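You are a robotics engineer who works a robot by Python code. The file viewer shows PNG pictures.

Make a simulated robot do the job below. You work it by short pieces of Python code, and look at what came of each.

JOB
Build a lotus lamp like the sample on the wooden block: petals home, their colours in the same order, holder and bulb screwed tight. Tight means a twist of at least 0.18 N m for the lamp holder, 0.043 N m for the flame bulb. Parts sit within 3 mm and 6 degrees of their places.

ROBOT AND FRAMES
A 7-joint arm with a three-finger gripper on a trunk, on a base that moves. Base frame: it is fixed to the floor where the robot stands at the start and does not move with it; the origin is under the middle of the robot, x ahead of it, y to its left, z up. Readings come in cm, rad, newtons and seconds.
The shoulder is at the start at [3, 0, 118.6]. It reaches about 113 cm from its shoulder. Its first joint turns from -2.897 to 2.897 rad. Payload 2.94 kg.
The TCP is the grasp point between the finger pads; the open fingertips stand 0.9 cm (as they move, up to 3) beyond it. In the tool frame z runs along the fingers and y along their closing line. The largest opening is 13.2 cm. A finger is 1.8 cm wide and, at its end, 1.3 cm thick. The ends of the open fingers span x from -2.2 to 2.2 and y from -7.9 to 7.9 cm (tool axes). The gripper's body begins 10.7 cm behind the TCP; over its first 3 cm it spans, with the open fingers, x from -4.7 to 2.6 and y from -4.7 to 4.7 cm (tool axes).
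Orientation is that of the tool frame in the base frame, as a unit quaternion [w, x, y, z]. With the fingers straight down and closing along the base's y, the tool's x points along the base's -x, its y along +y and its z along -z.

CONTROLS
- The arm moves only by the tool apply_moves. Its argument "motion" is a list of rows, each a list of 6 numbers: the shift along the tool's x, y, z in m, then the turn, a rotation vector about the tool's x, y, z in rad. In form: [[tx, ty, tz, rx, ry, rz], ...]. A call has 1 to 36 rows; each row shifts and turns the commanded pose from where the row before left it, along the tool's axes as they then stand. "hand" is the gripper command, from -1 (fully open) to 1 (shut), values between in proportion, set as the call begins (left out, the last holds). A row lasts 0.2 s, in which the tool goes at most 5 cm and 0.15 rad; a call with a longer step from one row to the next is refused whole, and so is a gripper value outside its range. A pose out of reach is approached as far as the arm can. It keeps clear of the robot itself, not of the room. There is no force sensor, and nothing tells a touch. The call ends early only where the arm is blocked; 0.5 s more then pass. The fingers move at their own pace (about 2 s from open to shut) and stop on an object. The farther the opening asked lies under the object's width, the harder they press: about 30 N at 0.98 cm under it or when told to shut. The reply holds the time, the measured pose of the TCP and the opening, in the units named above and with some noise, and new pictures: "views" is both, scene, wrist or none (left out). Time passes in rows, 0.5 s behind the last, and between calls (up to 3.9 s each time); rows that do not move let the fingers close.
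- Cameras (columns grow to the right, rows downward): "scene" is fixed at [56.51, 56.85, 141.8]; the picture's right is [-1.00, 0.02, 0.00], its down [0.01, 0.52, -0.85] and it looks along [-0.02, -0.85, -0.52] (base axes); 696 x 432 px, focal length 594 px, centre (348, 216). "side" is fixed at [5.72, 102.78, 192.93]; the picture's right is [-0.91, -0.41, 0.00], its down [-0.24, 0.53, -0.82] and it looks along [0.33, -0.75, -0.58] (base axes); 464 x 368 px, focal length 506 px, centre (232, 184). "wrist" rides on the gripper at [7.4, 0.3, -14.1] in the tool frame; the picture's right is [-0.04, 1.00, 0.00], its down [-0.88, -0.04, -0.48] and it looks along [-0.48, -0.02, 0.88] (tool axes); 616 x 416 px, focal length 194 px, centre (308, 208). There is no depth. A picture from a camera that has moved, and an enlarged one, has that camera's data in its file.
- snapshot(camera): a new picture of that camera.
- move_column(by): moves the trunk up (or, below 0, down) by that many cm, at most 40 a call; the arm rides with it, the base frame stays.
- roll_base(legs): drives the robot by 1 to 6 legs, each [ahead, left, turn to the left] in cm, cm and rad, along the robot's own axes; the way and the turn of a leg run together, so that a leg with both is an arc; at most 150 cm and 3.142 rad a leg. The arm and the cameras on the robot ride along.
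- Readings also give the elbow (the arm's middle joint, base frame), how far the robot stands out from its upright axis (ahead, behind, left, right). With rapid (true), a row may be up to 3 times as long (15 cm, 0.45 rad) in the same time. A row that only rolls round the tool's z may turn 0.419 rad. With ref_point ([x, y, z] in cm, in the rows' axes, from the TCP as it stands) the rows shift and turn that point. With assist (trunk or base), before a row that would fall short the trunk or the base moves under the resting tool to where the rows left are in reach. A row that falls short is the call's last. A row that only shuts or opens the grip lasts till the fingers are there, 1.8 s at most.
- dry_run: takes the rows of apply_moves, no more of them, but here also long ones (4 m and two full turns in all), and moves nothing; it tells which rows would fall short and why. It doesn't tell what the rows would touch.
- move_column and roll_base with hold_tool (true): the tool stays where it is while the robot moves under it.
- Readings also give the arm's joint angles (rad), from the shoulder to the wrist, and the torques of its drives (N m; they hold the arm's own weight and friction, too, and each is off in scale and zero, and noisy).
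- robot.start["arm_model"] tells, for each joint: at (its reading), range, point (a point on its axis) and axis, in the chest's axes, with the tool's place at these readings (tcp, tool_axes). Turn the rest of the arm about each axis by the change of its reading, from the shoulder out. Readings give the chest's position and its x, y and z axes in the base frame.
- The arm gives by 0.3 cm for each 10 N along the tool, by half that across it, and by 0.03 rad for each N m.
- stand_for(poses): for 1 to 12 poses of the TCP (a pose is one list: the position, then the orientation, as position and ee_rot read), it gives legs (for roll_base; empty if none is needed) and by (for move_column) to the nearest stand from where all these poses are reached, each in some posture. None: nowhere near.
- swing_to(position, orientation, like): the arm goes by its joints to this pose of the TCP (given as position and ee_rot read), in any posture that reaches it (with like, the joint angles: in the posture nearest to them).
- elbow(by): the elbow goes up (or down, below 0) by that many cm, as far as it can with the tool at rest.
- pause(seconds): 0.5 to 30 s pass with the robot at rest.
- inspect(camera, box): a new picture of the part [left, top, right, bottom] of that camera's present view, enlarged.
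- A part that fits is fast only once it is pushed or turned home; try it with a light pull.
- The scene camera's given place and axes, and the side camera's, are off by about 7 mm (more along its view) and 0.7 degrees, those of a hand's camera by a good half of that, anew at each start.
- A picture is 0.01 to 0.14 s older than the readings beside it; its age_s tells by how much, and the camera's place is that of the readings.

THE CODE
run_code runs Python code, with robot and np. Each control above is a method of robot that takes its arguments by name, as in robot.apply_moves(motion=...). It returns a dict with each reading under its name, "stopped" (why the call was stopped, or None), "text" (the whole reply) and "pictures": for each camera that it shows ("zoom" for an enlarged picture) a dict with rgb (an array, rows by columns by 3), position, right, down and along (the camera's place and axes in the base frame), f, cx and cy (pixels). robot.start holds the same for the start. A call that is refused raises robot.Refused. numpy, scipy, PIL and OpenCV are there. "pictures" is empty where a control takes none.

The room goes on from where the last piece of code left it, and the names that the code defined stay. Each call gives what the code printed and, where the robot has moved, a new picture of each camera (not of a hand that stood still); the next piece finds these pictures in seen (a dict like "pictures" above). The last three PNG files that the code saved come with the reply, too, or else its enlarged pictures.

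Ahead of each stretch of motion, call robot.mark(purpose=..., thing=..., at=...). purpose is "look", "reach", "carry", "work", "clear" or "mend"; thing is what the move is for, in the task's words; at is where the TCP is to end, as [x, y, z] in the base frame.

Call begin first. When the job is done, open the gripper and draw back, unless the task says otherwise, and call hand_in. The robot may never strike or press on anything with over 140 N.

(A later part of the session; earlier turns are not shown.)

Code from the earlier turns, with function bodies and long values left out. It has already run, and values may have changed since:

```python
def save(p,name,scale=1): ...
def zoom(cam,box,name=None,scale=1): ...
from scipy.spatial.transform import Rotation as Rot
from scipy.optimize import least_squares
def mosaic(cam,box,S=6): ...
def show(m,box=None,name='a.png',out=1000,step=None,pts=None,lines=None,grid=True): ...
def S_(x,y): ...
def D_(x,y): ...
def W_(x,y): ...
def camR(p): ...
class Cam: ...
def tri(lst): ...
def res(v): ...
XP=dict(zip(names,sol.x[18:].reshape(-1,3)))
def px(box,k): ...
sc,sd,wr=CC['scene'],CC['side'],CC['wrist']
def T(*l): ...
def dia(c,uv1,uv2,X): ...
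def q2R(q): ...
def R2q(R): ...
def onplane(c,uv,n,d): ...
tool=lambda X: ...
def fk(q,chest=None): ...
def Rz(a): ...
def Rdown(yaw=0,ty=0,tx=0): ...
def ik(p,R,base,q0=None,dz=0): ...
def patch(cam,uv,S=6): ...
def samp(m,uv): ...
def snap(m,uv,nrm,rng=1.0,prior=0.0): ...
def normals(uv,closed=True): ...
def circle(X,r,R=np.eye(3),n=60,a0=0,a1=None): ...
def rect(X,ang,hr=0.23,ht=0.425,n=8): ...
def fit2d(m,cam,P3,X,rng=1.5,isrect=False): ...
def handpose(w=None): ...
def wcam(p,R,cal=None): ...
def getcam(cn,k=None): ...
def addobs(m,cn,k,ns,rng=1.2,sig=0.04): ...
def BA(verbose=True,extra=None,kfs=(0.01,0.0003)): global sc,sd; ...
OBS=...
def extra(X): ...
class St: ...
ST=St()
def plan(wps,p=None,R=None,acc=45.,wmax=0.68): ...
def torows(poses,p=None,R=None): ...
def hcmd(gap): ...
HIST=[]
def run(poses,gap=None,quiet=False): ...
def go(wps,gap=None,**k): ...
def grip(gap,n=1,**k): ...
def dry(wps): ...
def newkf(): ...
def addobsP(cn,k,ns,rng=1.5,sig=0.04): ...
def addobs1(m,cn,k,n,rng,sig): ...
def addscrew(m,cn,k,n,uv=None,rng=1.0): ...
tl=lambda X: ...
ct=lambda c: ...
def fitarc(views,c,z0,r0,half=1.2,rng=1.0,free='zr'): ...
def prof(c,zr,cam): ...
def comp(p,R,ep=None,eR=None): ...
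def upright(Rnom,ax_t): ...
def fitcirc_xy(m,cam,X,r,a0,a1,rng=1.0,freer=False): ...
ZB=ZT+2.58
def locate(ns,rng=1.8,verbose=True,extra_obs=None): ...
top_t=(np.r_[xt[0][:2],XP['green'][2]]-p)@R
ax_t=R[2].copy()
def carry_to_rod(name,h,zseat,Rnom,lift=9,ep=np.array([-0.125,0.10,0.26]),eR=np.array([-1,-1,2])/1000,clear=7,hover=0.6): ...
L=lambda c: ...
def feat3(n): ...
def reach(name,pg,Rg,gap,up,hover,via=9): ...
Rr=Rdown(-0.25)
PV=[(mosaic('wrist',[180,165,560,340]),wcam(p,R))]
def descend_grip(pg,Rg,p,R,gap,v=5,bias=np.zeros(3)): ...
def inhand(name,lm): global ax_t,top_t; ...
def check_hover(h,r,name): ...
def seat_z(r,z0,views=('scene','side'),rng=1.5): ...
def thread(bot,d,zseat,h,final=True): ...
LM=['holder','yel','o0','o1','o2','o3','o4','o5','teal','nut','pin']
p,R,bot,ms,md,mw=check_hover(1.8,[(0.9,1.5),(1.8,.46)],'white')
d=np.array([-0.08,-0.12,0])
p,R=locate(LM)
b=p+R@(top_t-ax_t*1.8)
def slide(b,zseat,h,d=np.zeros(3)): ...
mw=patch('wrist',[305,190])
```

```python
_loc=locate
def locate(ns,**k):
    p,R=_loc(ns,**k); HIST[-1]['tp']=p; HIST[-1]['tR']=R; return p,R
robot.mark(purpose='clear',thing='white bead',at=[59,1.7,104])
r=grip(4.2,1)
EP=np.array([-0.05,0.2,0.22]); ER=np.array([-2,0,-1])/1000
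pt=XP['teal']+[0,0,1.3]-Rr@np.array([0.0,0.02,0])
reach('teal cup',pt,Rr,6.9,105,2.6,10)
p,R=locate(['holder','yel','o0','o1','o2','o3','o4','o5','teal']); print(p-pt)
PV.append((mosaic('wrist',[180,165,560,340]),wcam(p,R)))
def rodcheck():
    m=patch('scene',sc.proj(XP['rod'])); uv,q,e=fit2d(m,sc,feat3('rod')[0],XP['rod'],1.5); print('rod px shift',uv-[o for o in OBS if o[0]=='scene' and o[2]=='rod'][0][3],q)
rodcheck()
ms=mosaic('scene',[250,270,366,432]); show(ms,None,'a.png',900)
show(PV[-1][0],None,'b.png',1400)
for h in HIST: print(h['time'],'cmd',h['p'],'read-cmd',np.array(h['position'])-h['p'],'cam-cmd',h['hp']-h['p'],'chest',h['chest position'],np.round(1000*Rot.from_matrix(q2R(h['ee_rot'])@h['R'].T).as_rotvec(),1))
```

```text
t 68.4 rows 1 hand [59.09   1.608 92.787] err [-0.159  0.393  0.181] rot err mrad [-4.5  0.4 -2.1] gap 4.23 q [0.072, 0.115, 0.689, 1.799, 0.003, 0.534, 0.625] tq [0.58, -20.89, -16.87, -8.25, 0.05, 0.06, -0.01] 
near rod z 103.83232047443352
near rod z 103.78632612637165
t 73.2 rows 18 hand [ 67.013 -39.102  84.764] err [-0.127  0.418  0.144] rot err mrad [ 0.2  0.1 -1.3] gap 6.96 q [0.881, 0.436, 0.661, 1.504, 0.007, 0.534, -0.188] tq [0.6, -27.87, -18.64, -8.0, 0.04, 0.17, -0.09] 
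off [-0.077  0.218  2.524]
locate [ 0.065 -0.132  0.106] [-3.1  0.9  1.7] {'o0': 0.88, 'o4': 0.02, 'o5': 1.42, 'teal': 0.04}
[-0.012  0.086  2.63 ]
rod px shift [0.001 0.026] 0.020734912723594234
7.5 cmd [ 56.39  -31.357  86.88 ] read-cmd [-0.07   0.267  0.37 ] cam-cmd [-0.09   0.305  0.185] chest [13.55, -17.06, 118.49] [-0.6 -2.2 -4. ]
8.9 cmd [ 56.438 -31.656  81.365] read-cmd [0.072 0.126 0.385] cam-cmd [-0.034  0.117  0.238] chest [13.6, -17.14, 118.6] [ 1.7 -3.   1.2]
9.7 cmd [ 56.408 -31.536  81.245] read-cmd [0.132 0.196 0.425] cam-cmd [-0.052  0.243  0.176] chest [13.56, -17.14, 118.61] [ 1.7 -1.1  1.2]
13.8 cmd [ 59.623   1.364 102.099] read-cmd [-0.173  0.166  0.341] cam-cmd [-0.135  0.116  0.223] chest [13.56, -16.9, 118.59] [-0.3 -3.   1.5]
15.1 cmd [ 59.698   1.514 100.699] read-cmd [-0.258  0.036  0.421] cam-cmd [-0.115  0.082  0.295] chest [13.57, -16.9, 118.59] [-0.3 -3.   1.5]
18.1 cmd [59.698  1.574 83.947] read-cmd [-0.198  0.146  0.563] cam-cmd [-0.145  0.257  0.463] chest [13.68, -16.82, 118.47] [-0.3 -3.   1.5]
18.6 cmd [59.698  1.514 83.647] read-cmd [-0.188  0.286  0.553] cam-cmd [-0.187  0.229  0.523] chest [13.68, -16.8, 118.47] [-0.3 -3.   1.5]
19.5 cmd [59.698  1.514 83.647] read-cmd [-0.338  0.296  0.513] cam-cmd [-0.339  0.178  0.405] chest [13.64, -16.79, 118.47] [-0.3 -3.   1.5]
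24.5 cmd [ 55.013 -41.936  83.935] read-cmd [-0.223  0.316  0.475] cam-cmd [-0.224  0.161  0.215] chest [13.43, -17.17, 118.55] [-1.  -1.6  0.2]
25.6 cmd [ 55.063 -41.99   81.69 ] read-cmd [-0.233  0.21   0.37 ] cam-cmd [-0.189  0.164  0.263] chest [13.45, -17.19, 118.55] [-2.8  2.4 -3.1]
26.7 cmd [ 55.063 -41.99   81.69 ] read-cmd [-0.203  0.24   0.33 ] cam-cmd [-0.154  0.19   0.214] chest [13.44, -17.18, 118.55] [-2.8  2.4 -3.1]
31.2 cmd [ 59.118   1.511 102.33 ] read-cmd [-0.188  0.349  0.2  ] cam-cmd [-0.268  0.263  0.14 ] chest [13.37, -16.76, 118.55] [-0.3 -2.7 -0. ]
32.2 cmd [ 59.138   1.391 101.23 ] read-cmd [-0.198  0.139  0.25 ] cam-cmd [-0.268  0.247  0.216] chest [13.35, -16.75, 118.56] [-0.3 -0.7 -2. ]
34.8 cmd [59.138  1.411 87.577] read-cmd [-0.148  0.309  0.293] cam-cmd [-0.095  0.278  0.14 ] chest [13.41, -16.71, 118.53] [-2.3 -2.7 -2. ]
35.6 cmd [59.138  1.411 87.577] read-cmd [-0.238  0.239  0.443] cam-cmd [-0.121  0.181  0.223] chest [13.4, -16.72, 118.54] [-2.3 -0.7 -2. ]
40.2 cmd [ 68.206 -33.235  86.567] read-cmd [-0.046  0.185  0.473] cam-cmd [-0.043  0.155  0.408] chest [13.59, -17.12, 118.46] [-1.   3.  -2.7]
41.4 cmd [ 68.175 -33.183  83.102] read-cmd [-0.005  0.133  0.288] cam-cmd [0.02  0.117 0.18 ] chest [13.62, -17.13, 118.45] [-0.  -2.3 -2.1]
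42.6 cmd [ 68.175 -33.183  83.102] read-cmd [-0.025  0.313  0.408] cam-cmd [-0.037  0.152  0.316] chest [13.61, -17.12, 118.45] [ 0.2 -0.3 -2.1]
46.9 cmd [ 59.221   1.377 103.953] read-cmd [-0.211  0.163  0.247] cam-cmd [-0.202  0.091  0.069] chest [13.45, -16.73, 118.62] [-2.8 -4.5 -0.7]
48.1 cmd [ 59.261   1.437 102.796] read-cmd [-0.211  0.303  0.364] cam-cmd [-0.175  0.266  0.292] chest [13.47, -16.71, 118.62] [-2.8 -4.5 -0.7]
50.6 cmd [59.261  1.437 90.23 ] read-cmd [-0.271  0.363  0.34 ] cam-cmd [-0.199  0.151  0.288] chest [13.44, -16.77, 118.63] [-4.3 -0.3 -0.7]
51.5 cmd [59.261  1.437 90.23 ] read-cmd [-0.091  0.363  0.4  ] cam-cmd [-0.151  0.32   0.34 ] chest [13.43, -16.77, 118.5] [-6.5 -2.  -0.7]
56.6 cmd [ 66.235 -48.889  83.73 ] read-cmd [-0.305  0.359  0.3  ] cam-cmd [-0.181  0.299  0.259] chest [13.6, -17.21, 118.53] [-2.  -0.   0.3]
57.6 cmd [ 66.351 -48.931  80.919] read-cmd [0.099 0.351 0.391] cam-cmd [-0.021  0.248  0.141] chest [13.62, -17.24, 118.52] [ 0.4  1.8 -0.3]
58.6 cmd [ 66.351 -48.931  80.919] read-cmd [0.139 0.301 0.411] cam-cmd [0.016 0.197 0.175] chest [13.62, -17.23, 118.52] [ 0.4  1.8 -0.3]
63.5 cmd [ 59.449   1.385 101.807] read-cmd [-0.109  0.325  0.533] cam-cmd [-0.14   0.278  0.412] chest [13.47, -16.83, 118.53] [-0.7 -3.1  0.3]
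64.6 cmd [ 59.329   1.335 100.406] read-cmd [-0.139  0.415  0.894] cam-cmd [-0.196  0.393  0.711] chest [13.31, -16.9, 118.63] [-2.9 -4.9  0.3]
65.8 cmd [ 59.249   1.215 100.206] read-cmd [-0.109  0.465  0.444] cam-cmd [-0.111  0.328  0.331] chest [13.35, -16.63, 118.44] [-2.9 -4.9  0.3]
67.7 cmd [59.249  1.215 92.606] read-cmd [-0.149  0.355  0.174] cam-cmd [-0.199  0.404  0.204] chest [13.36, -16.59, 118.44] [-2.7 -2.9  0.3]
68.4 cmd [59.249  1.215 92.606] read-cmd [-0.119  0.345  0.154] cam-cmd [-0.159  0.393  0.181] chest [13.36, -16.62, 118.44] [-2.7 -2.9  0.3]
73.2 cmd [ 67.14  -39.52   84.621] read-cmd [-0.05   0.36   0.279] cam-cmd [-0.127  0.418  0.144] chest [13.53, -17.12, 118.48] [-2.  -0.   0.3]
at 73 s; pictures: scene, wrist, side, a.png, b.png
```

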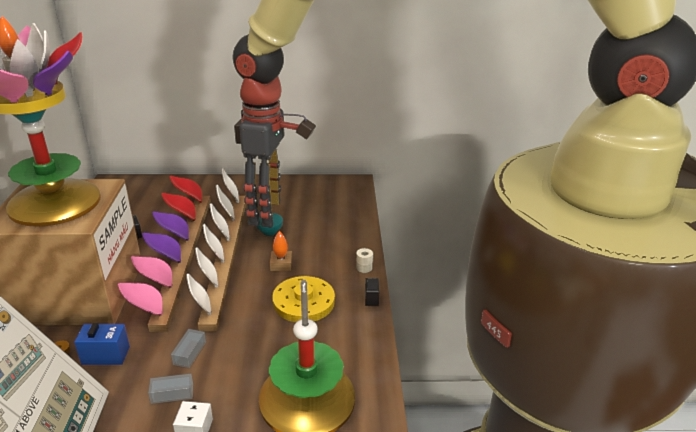

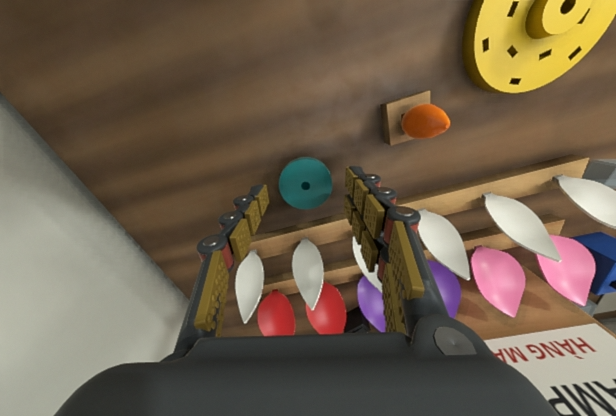

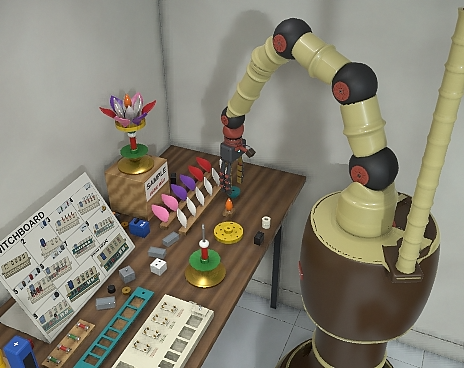

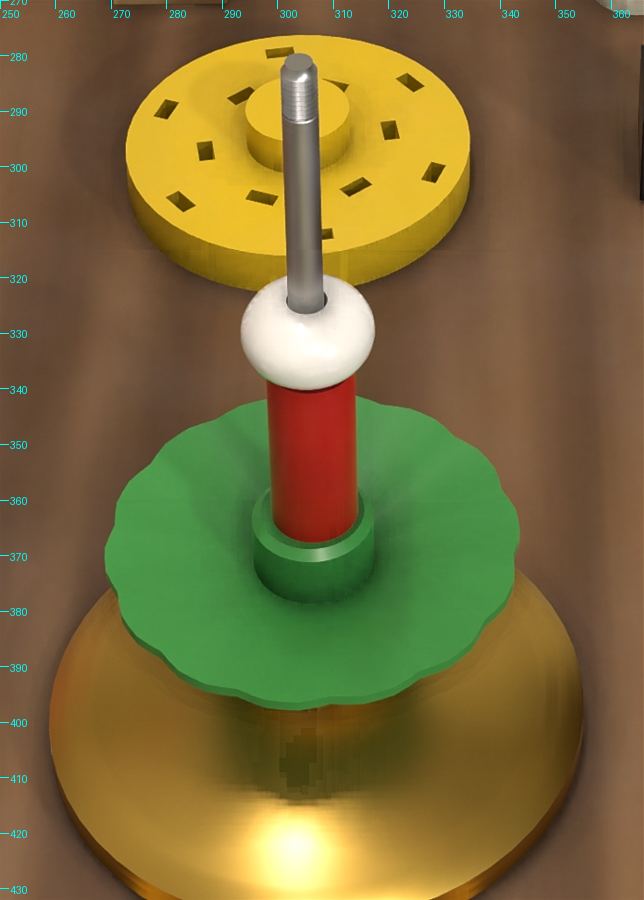

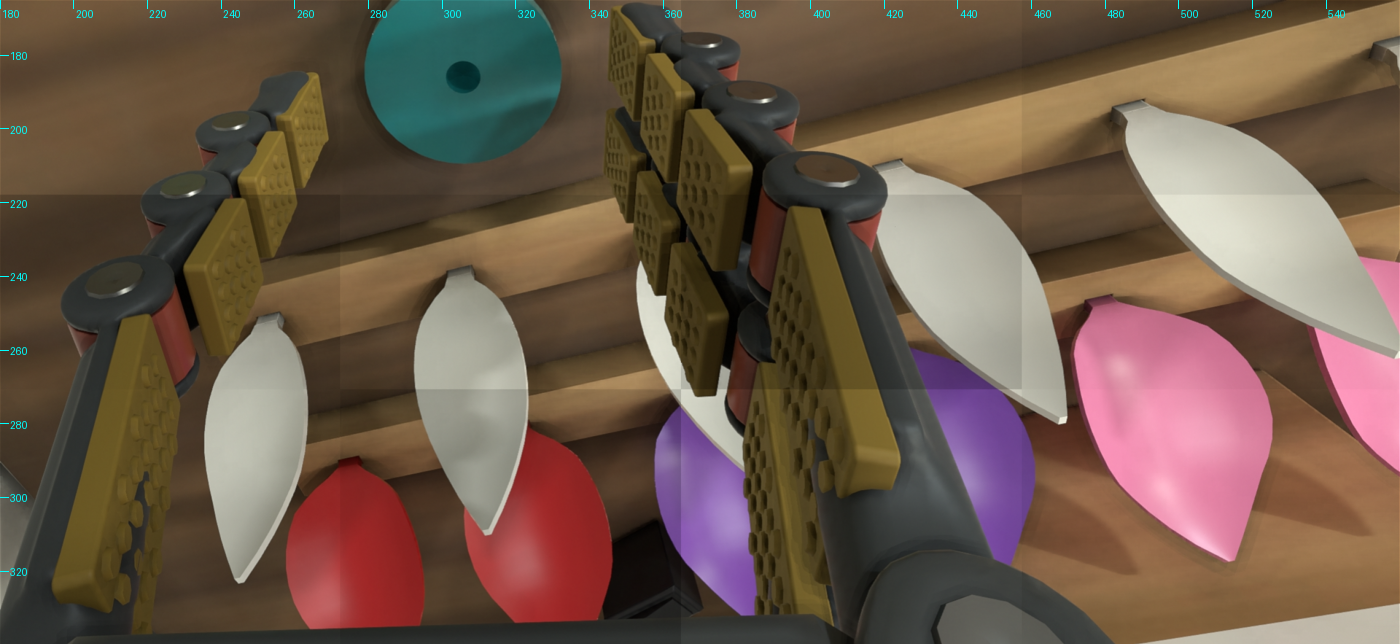

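```python
def locate(ns,rng=2.2,verbose=True):
    p,R=handpose(); c=wcam(p,R); M={}
    for n in ns:
        u=c.proj(XP[n])
        if (XP[n]-c.pos)@c.R[:,2]>1 and 8<u[0]<608 and 8<u[1]<408: M[n]=patch('wrist',u)
    v=np.zeros(6)
    for it in range(2):
        c=wcam(p+v[:3],Rot.from_rotvec(v[3:]).as_matrix()@R); D=[]
        for n,m in M.items():
            P3,isr=feat3(n); uv,q,e=fit2d(m,c,P3,XP[n],rng if it==0 else 1.2,isr)
            if q<0.06: D.append((n,XP[n],uv))
        def f(v):
            c=wcam(p+v[:3],Rot.from_rotvec(v[3:]).as_matrix()@R)
            return np.concatenate([(c.proj(X)-uv)/0.05 for n,X,uv in D]+[v[:3]/.06,v[3:]/.0015])
        v=least_squares(f,v,loss='soft_l1',f_scale=1.5).x; o=least_squares(f,v,loss='cauchy',f_scale=2.5); v=o.x
    if verbose: print('locate',v[:3],np.round(v[3:]*1000,1),{n:round(float(np.linalg.norm(o.fun[2*i:2*i+2])*.05),2) for i,(n,_,_) in enumerate(D)})
    p,R=p+v[:3],Rot.from_rotvec(v[3:]).as_matrix()@R; HIST[-1]['tp']=p; HIST[-1]['tR']=R
    return p,R
p,R=locate(['yel','o0','o1','o2','o3','o4','o5','i3','i4','i5','teal']); print(p-pt); PV[-1]=(PV[-1][0],wcam(p,R))
descend_grip(pt,Rr,p,R,4.4,v=4,bias=np.array([-0.08,0.03,0]))
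mw=inhand('teal',['o0','o4','o5','i4']); show(mw,None,'d.png',900)
assert 4.8<ST.r['finger_gap']<5.3
LM=['holder','yel','o0','o1','o2','o3','o4','o5','nut','pin']
carry_to_rod('teal cup',2.8,ZB+10.9,Rr,lift=11,ep=np.array([-0.12,0.3,0.2]),eR=np.array([-2,-1.5,-1])/1000,clear=8)
p,R,bot,ms,md,mw=check_hover(2.8,[(0,2.6),(2.8,1.2)],'teal')
```

```text
locate [ 0.121 -0.165 -0.036] [-0.2  1.5  0.3] {'yel': 0.02, 'o0': 0.01, 'o4': 0.05, 'o5': 0.05, 'i3': 0.09, 'i4': 0.03, 'i5': 0.04, 'teal': 0.02}
[0.044 0.052 2.487]
t 74.5 rows 4 hand [ 66.972 -39.186  82.283] err [-0.044  0.357  0.15 ] rot err mrad [ 3.   3.2 -2. ] gap 6.96 q [0.883, 0.476, 0.677, 1.485, 0.009, 0.499, -0.188] tq [0.3, -29.61, -18.03, -7.38, 0.02, 0.03, -0.07] 
t 75.7 rows 1 hand [ 66.996 -39.233  82.304] err [-0.02   0.31   0.171] rot err mrad [ 3.2  4.4 -1.9] gap 5.07 q [0.883, 0.478, 0.675, 1.484, 0.007, 0.503, -0.188] tq [-0.13, -28.8, -17.77, -7.63, -0.06, 0.11, 0.01] 
locate [ 0.093 -0.08  -0.049] [-0.9  0.   0.4] {'o0': 0.01, 'o5': 0.03, 'i4': 0.04}
part (array([ 67.077, -39.3  ,   0.456]), np.float64(0.013696782419455038)) moved [-0.018  0.001] in tool [0.01  0.008 1.315] [ 0.003  0.002 -1.   ]
t 80.3 rows 17 hand [ 59.132   1.666 103.   ] err [0.077 0.322 0.136] rot err mrad [ 1.2 -3.1  0.3] gap 5.07 q [0.073, -0.019, 0.585, 1.829, 0.01, 0.742, 0.62] tq [0.75, -18.73, -16.65, -10.54, 0.06, -0.05, -0.06] 
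off [ 0.197  0.022 -0.064]
locate [-0.1    0.013 -0.076] [ 0.3  1.4 -0.4] {'holder': 0.0, 'yel': 0.01, 'o0': 0.01, 'o1': 0.02, 'o2': 0.01, 'o3': 0.01, 'o4': 0.01, 'o5': 0.01, 'nut': 0.01, 'pin': 0.01}
top [ 59.021   1.698 101.61 ] (array([59.026,  1.699,  0.456]), np.float64(0.01498015222334851)) axis [-0.    -0.004  1.   ] bot-rod [0.098 0.049 0.46 ]
at 80 s; pictures: scene, wrist, side, a.png, b.png, c.png
```

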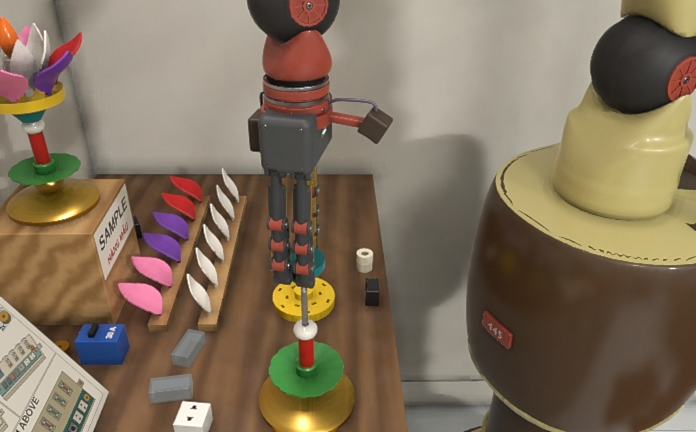

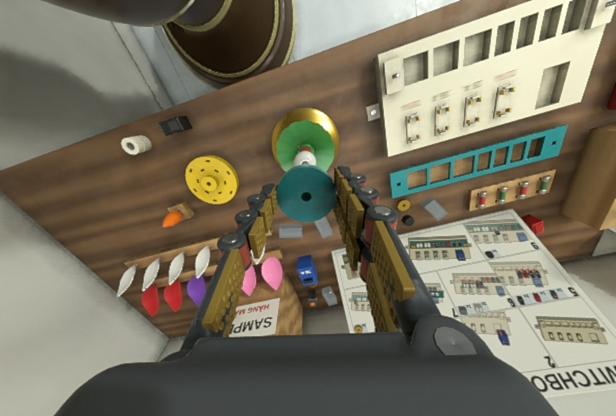

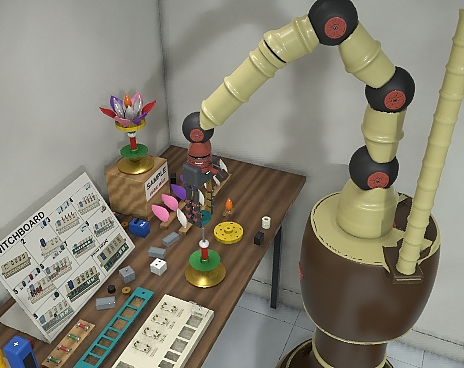

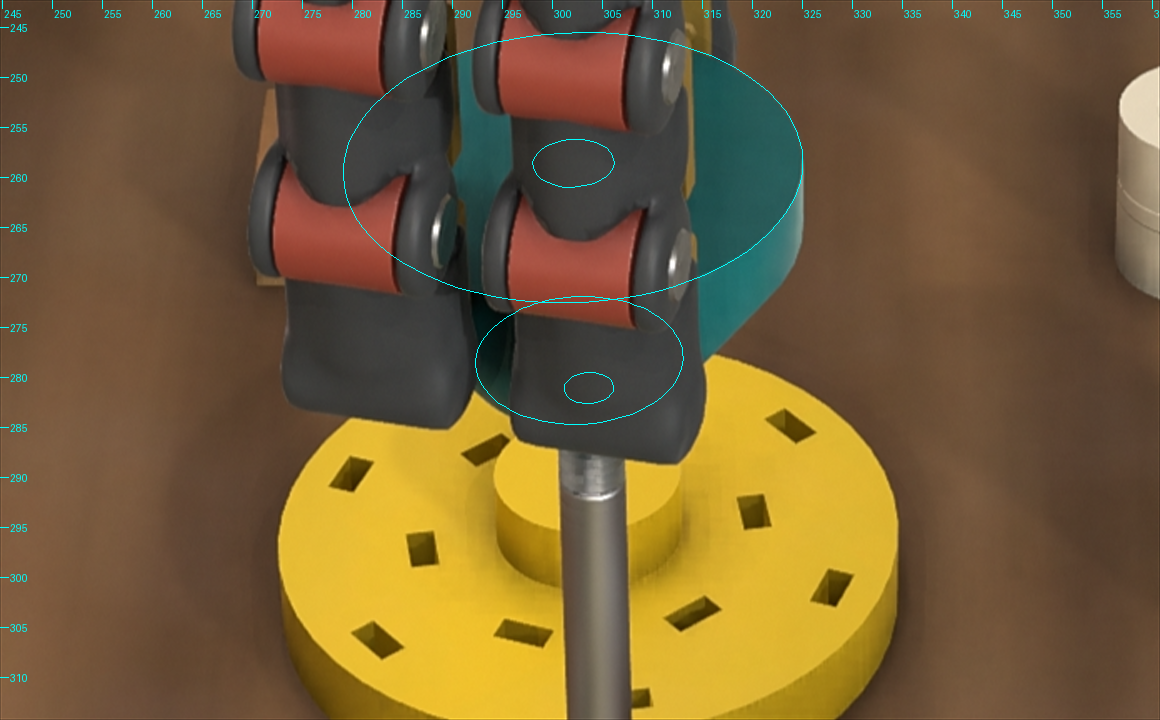

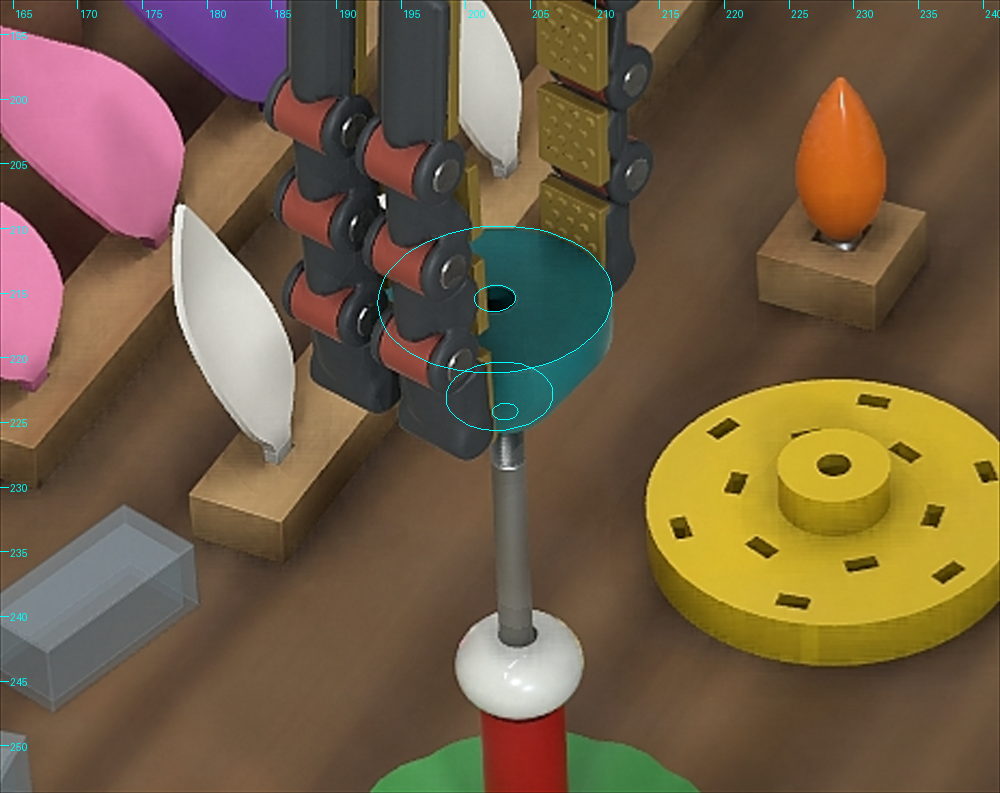

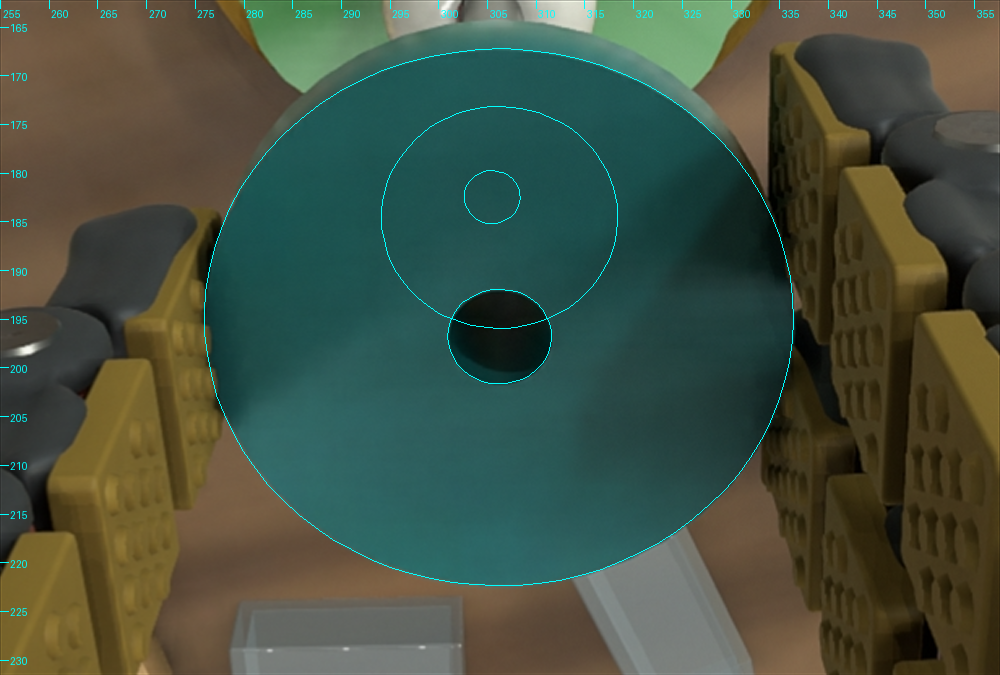

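```python
def thread(bot,d,zseat,h):
    hz=bot[2]-XP['rod'][2]
    go([(ST.p+d+[0,0,-min(.2,hz*.3)],None,1.0,0.05),(ST.p+d+[0,0,-hz-0.65],None,2.0)])
    p,R=locate(LM); b=p+R@(top_t-ax_t*h); print('entered',b-XP['rod'])
    assert b[2]-XP['rod'][2]<-0.42
    slide(b,zseat,h,-0.5*np.r_[(b-XP['rod'])[:2],0])
thread(bot,np.array([-0.10,-0.05,0]),ZB+10.9,2.8)
mw=patch('wrist',[305,190]); show(mw,None,'a.png',700)
```

```text
t 81.4 rows 4 hand [ 58.812   1.608 102.025] err [-0.143  0.313  0.271] rot err mrad [ 1.1 -5.2  0.7] gap 5.07 q [0.073, -0.016, 0.597, 1.838, 0.009, 0.714, 0.62] tq [-0.19, -19.58, -16.31, -9.03, 0.04, 0.42, -0.05] 
locate [ 0.02  -0.014 -0.075] [ 0.8 -0.  -1.2] {'holder': 0.01, 'yel': 0.01, 'o0': 0.01, 'o1': 0.01, 'o2': 0.01, 'o3': 0.01, 'o4': 0.02, 'o5': 0.01, 'nut': 0.01, 'pin': 0.01}
entered [-0.088 -0.034 -0.514]
t 83.1 rows 7 hand [58.823  1.651 95.82 ] err [-0.176  0.339  0.221] rot err mrad [ 0.1 -1.2 -1.1] gap 5.07 q [0.072, 0.065, 0.661, 1.82, 0.012, 0.59, 0.618] tq [-0.13, -20.27, -16.9, -9.03, 0.0, 0.22, -0.07] 
locate [ 0.056 -0.029 -0.04 ] [ 0.8 -1.3  0.5] {'holder': 0.01, 'yel': 0.01, 'o0': 0.02, 'o1': 0.01, 'o2': 0.01, 'o3': 0.01, 'o4': 0.01, 'o5': 0.02, 'nut': 0.03, 'pin': 0.02}
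seated [-0.062 -0.003  0.035]
at 83 s; pictures: scene, wrist, side, a.png
```

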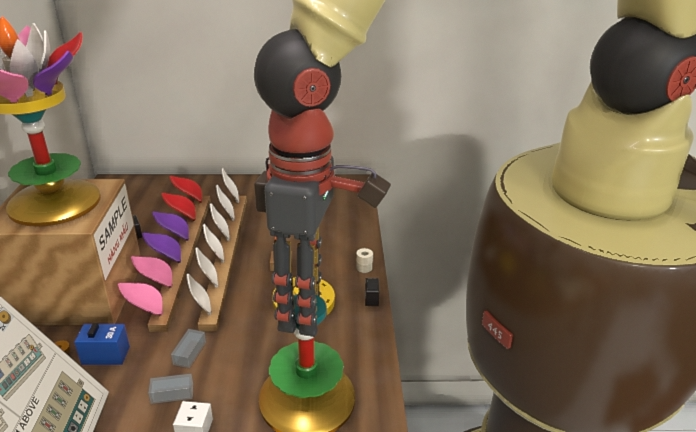

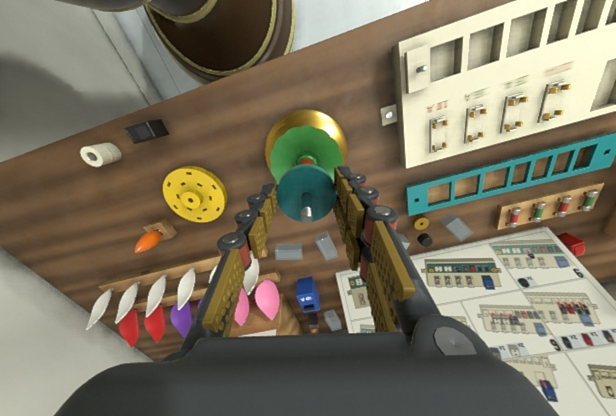

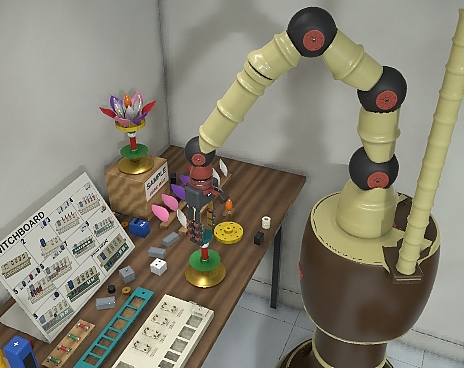

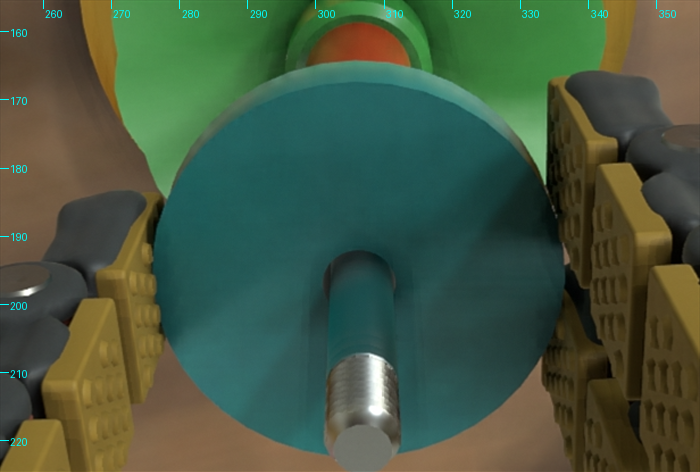

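```python
Sa=px([0,10],6); Sb=px([92,85],13)
tip=T((sc,Sa(12,39)),(sd,Sb(450,118))); print('bulb tip',tip); c0=tip[0]
for n,a,b in [('red tip',(484,133),(827,199)),('purple tip',(411,246),(697,357)),('pink far',(165,95),(608,94)),('white',(108,178),(482,267)),('white',(271,124),(631,209)),('white',(201,81),(611,131)),('purple tab',(293,509),(596,524)),('pink tab',(86,554),(429,547)),('white tab',(179,519),(511,517))]:
    X,e=T((sc,Sa(*a)),(sd,Sb(*b))); d=X-c0; print(n,X,'r',np.hypot(*d[:2]).round(2),'ang',np.degrees(np.arctan2(d[1],d[0])).round(1),'dz',d[2].round(2),e)
print('block top corners',T((sc,Sa(620/1.5/1972.1*593.5*6+0,0)),(sd,Sb(975,968)))[0])
print(T((sc,np.array([124.7,179.5])),(sd,Sb(975,968))),T((sc,np.array([93.5,232])),(sd,Sb(672,1268))))
```

```text
bulb tip (array([ 96.819, -21.533, 122.582]), [[0.03, 0.01], [-0.09, -0.05]])
red tip [ 89.8   -27.281 119.173] r 9.07 ang -140.7 dz -3.41 [[0.05, 0.03], [-0.12, -0.1]]
purple tip [ 88.309 -18.529 119.156] r 9.02 ang 160.6 dz -3.43 [[0.08, 0.05], [-0.2, -0.17]]
pink far [ 98.26  -30.418 119.179] r 9.0 ang -80.8 dz -3.4 [[0.04, 0.02], [-0.1, -0.07]]
white [ 93.875 -18.035 120.67 ] r 4.57 ang 130.1 dz -1.91 [[0.02, 0.01], [-0.06, -0.04]]
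white [ 92.226 -22.193 120.686] r 4.64 ang -171.8 dz -1.9 [[0.03, 0.01], [-0.07, -0.05]]
white [ 95.253 -25.997 120.619] r 4.73 ang -109.3 dz -1.96 [[0.08, 0.04], [-0.21, -0.14]]
purple tab [ 92.731 -19.777 112.959] r 4.45 ang 156.8 dz -9.62 [[0.04, 0.02], [-0.09, -0.08]]
pink tab [ 96.118 -17.26  112.876] r 4.33 ang 99.3 dz -9.71 [[0.09, 0.05], [-0.24, -0.17]]
white tab [ 95.074 -19.434 112.849] r 2.73 ang 129.7 dz -9.73 [[0.06, 0.04], [-0.17, -0.13]]
block top corners [ 70.637  10.535 130.426]
(array([ 88.751, -29.297,  95.139]), [[0.02, 0.03], [-0.04, -0.07]]) (array([ 88.124, -12.578,  96.001]), [[0.06, 0.08], [-0.1, -0.23]])
at 83 s; pictures: none, as the robot has not moved
```

```python
robot.mark(purpose='clear',thing='teal cup',at=[59,1.7,104])
r=grip(6.2,1)
EP=np.array([-0.1,0.25,0.2]); ER=np.array([0,0,-1])/1000
py=np.r_[XP['yel'][:2],82.5]-Rr@np.array([0.0,0.04,0])
reach('yellow disc',py,Rr,4.8,106,2.2,12)
p,R=locate(['holder','yel','o0','o1','o2','o3','o4','o5','i1','i2','i4']); print(p-py)
PV.append((mosaic('wrist',[100,200,460,340]),wcam(p,R)))
rodcheck()
ms=mosaic('scene',[250,240,366,400]); show(ms,None,'a.png',900)
show(PV[-1][0],None,'b.png',1400)
```

```text
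t 84.1 rows 1 hand [58.906  1.59  95.711] err [-0.093  0.278  0.112] rot err mrad [ 0.2 -1.5 -1.4] gap 6.15 q [0.072, 0.065, 0.663, 1.82, 0.01, 0.59, 0.62] tq [0.53, -20.77, -16.51, -8.44, 0.05, -0.02, -0.08] 
near rod z 104.8093740509429
t 88.1 rows 14 hand [ 59.791 -18.664  84.639] err [-0.241  0.212  0.139] rot err mrad [-4.1  1.4  1. ] gap 4.76 q [0.518, 0.204, 0.796, 1.791, -0.005, 0.346, 0.187] tq [0.66, -22.57, -16.07, -6.25, 0.06, 0.1, -0.12] 
off [-0.141 -0.038  2.139]
locate [ 0.039 -0.055 -0.11 ] [ 0.6 -1.3 -1.2] {'holder': 0.01, 'yel': 0.01, 'o1': 0.02, 'o2': 0.01, 'o3': 0.03, 'o5': 0.01, 'i1': 0.02, 'i2': 0.02, 'i4': 0.01}
[-0.102 -0.093  2.029]
rod px shift [0.024 0.016] 0.027960795587149326
at 88 s; pictures: scene, wrist, side, a.png, b.png
```

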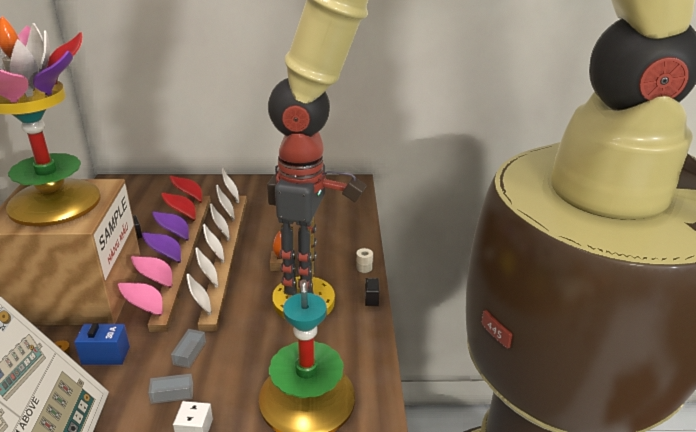

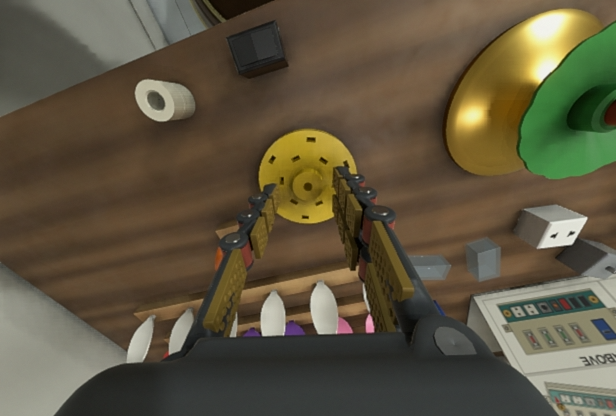

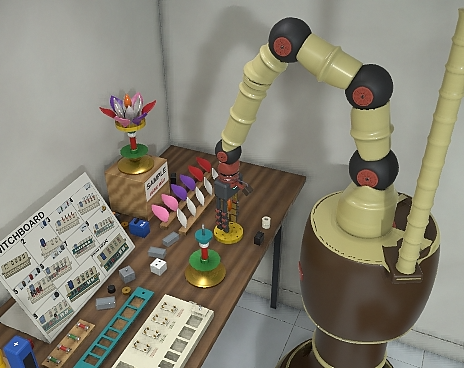

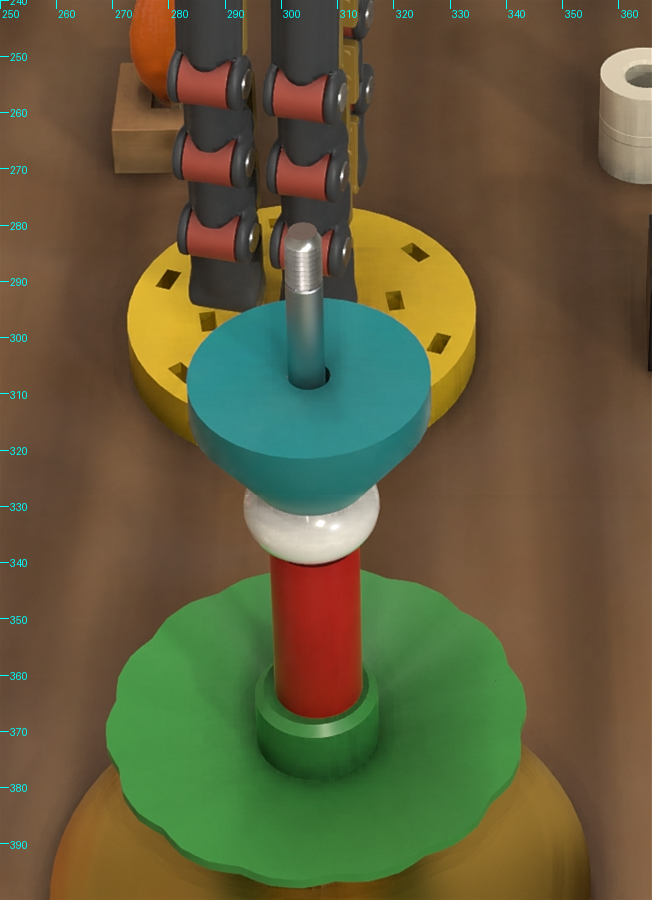

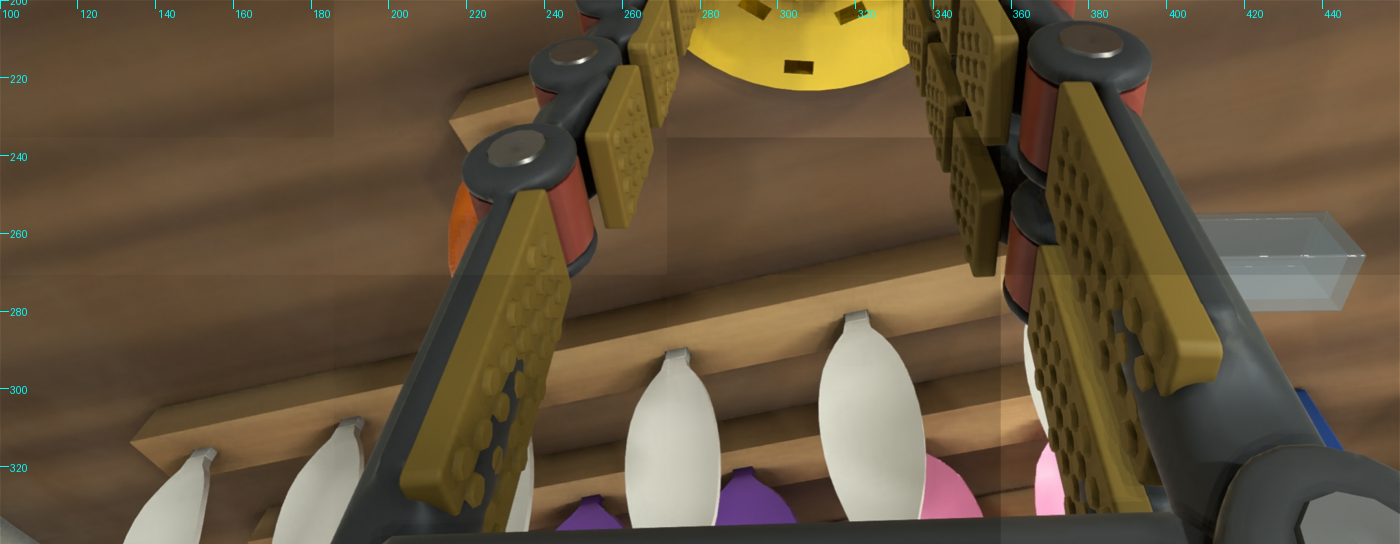

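```python
wc=wcam(p,R); mw=patch('wrist',[308,165]); mslot=(mw,wc)
def fitrect(m,c,X,ang,hr=.23,ht=.425):
    x=np.r_[X[:2],ang,hr,ht]
    for it in range(3):
        f=lambda x:c.proj(rect([x[0],x[1],X[2]],x[2],x[3],x[4],10)); uv=f(x); n=np.concatenate([normals(uv[i*10:(i+1)*10],False) for i in range(4)])
        s_,b=snap(m,uv,n,.5); e=uv+s_[:,None]*n
        o=least_squares(lambda y:((f(y)-e)*n).sum(1),x,loss='cauchy',f_scale=.05); x=o.x
    return x,np.median(np.abs(o.fun))
for n in ('o1','o2','i1','i2','i0'):
    d=XP[n]-XP['yel']; a=np.arctan2(d[1],d[0]); x,q=fitrect(mw,wc,XP[n],a); print(n,np.hypot(*d[:2]),np.degrees(a),np.degrees(x[2]),2*x[3:],q)
show(mw,[285,130,335,170],'e.png',1000)
SL={n:XP[n]-XP['yel'] for n in XP if n[0] in 'oi' and len(n)==2}
print({n:(round(np.hypot(*d[:2]),3),round(np.degrees(np.arctan2(d[1],d[0])),2),round(d[2],3)) for n,d in SL.items()})
descend_grip(py,Rr,p,R,2.1,v=4,bias=np.array([-0.03,-0.03,0]))
mw=inhand('yel',['holder']); show(mw,None,'d.png',900)
assert 2.7<ST.r['finger_gap']<3.1
LM=['holder','nut','pin','sq']
carry_to_rod('yellow disc',2.6,ZB+13.7,Rdown(-0.22),lift=14,ep=np.array([-0.1,0.27,0.2]),eR=np.array([-1,-1.5,-1])/1000,clear=9.5)
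p,R,bot,ms,md,mw=check_hover(2.6,[(0,1.5),(1.2,5.0),(2.6,5.0)],'yel')
```

```text
o1 4.201130136850635 -140.93004506263952 -140.9982055807043 [0.443 0.851] 0.01586887966378109
o2 4.203121174576628 159.1162498377759 159.12303707996998 [0.453 0.854] 0.017402921716119395
i1 2.700185992141728 -170.90166516707524 -170.77513313687245 [0.45  0.851] 0.016544276083380518
i2 2.702175938483445 129.08610701556373 129.11649649311636 [0.449 0.85 ] 0.01256754796406251
i0 2.698958215814099 -110.9315256445554 -110.5980142684696 [0.454 0.852] 0.013401977470565915
{'o0': (np.float64(4.203), np.float64(-80.87), np.float64(-1.204)), 'o1': (np.float64(4.201), np.float64(-140.93), np.float64(-1.203)), 'o2': (np.float64(4.203), np.float64(159.12), np.float64(-1.204)), 'o3': (np.float64(4.204), np.float64(99.1), np.float64(-1.204)), 'o4': (np.float64(4.206), np.float64(39.13), np.float64(-1.203)), 'o5': (np.float64(4.207), np.float64(-20.87), np.float64(-1.204)), 'i1': (np.float64(2.7), np.float64(-170.9), np.float64(-1.204)), 'i2': (np.float64(2.702), np.float64(129.09), np.float64(-1.203)), 'i3': (np.float64(2.703), np.float64(69.12), np.float64(-1.203)), 'i4': (np.float64(2.706), np.float64(9.12), np.float64(-1.204)), 'i0': (np.float64(2.699), np.float64(-110.93), np.float64(-1.203)), 'i5': (np.float64(2.701), np.float64(-50.91), np.float64(-1.203))}
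t 89.0 rows 3 hand [ 59.941 -18.561  82.742] err [-0.162  0.252  0.271] rot err mrad [-7.9  2.6  0.1] gap 4.76 q [0.515, 0.244, 0.812, 1.765, -0.005, 0.318, 0.19] tq [0.14, -23.12, -15.78, -5.3, -0.09, 0.02, -0.04] 
t 90.7 rows 1 hand [ 60.004 -18.576  82.742] err [-0.1    0.237  0.271] rot err mrad [ 0.8  2.7 -2.4] gap 2.9 q [0.52, 0.246, 0.81, 1.763, 0.019, 0.323, 0.162] tq [0.34, -22.37, -15.44, -5.44, -0.1, 0.04, -0.05] 
locate [ 0.062 -0.01  -0.006] [ 0.  -0.1  0.4] {'holder': 0.0}
part (array([ 60.016, -18.519,   0.46 ]), np.float64(0.02549049138897528)) moved [0.074 0.068] in tool [0.058 0.045 1.986] [ 0.004  0.004 -1.   ]
t 94.5 rows 14 hand [ 58.765   1.646 103.519] err [-0.31   0.323  0.183] rot err mrad [-5.7 -1.1  0.3] gap 2.9 q [0.07, -0.026, 0.574, 1.836, 0.005, 0.757, 0.595] tq [0.65, -19.41, -16.87, -10.39, -0.02, 0.02, -0.02] 
off [-0.21   0.053 -0.017]
locate [0.028 0.039 0.028] [0.4 0.1 1.2] {'holder': 0.01, 'nut': 0.01, 'pin': 0.01, 'sq': 0.01}
top [ 58.741   1.741 101.561] (array([58.741,  1.74 ,  0.458]), np.float64(0.011880507592317367)) axis [0.    0.004 1.   ] bot-rod [-0.184  0.072  0.611]
at 95 s; pictures: scene, wrist, side, a.png, b.png, c.png
```

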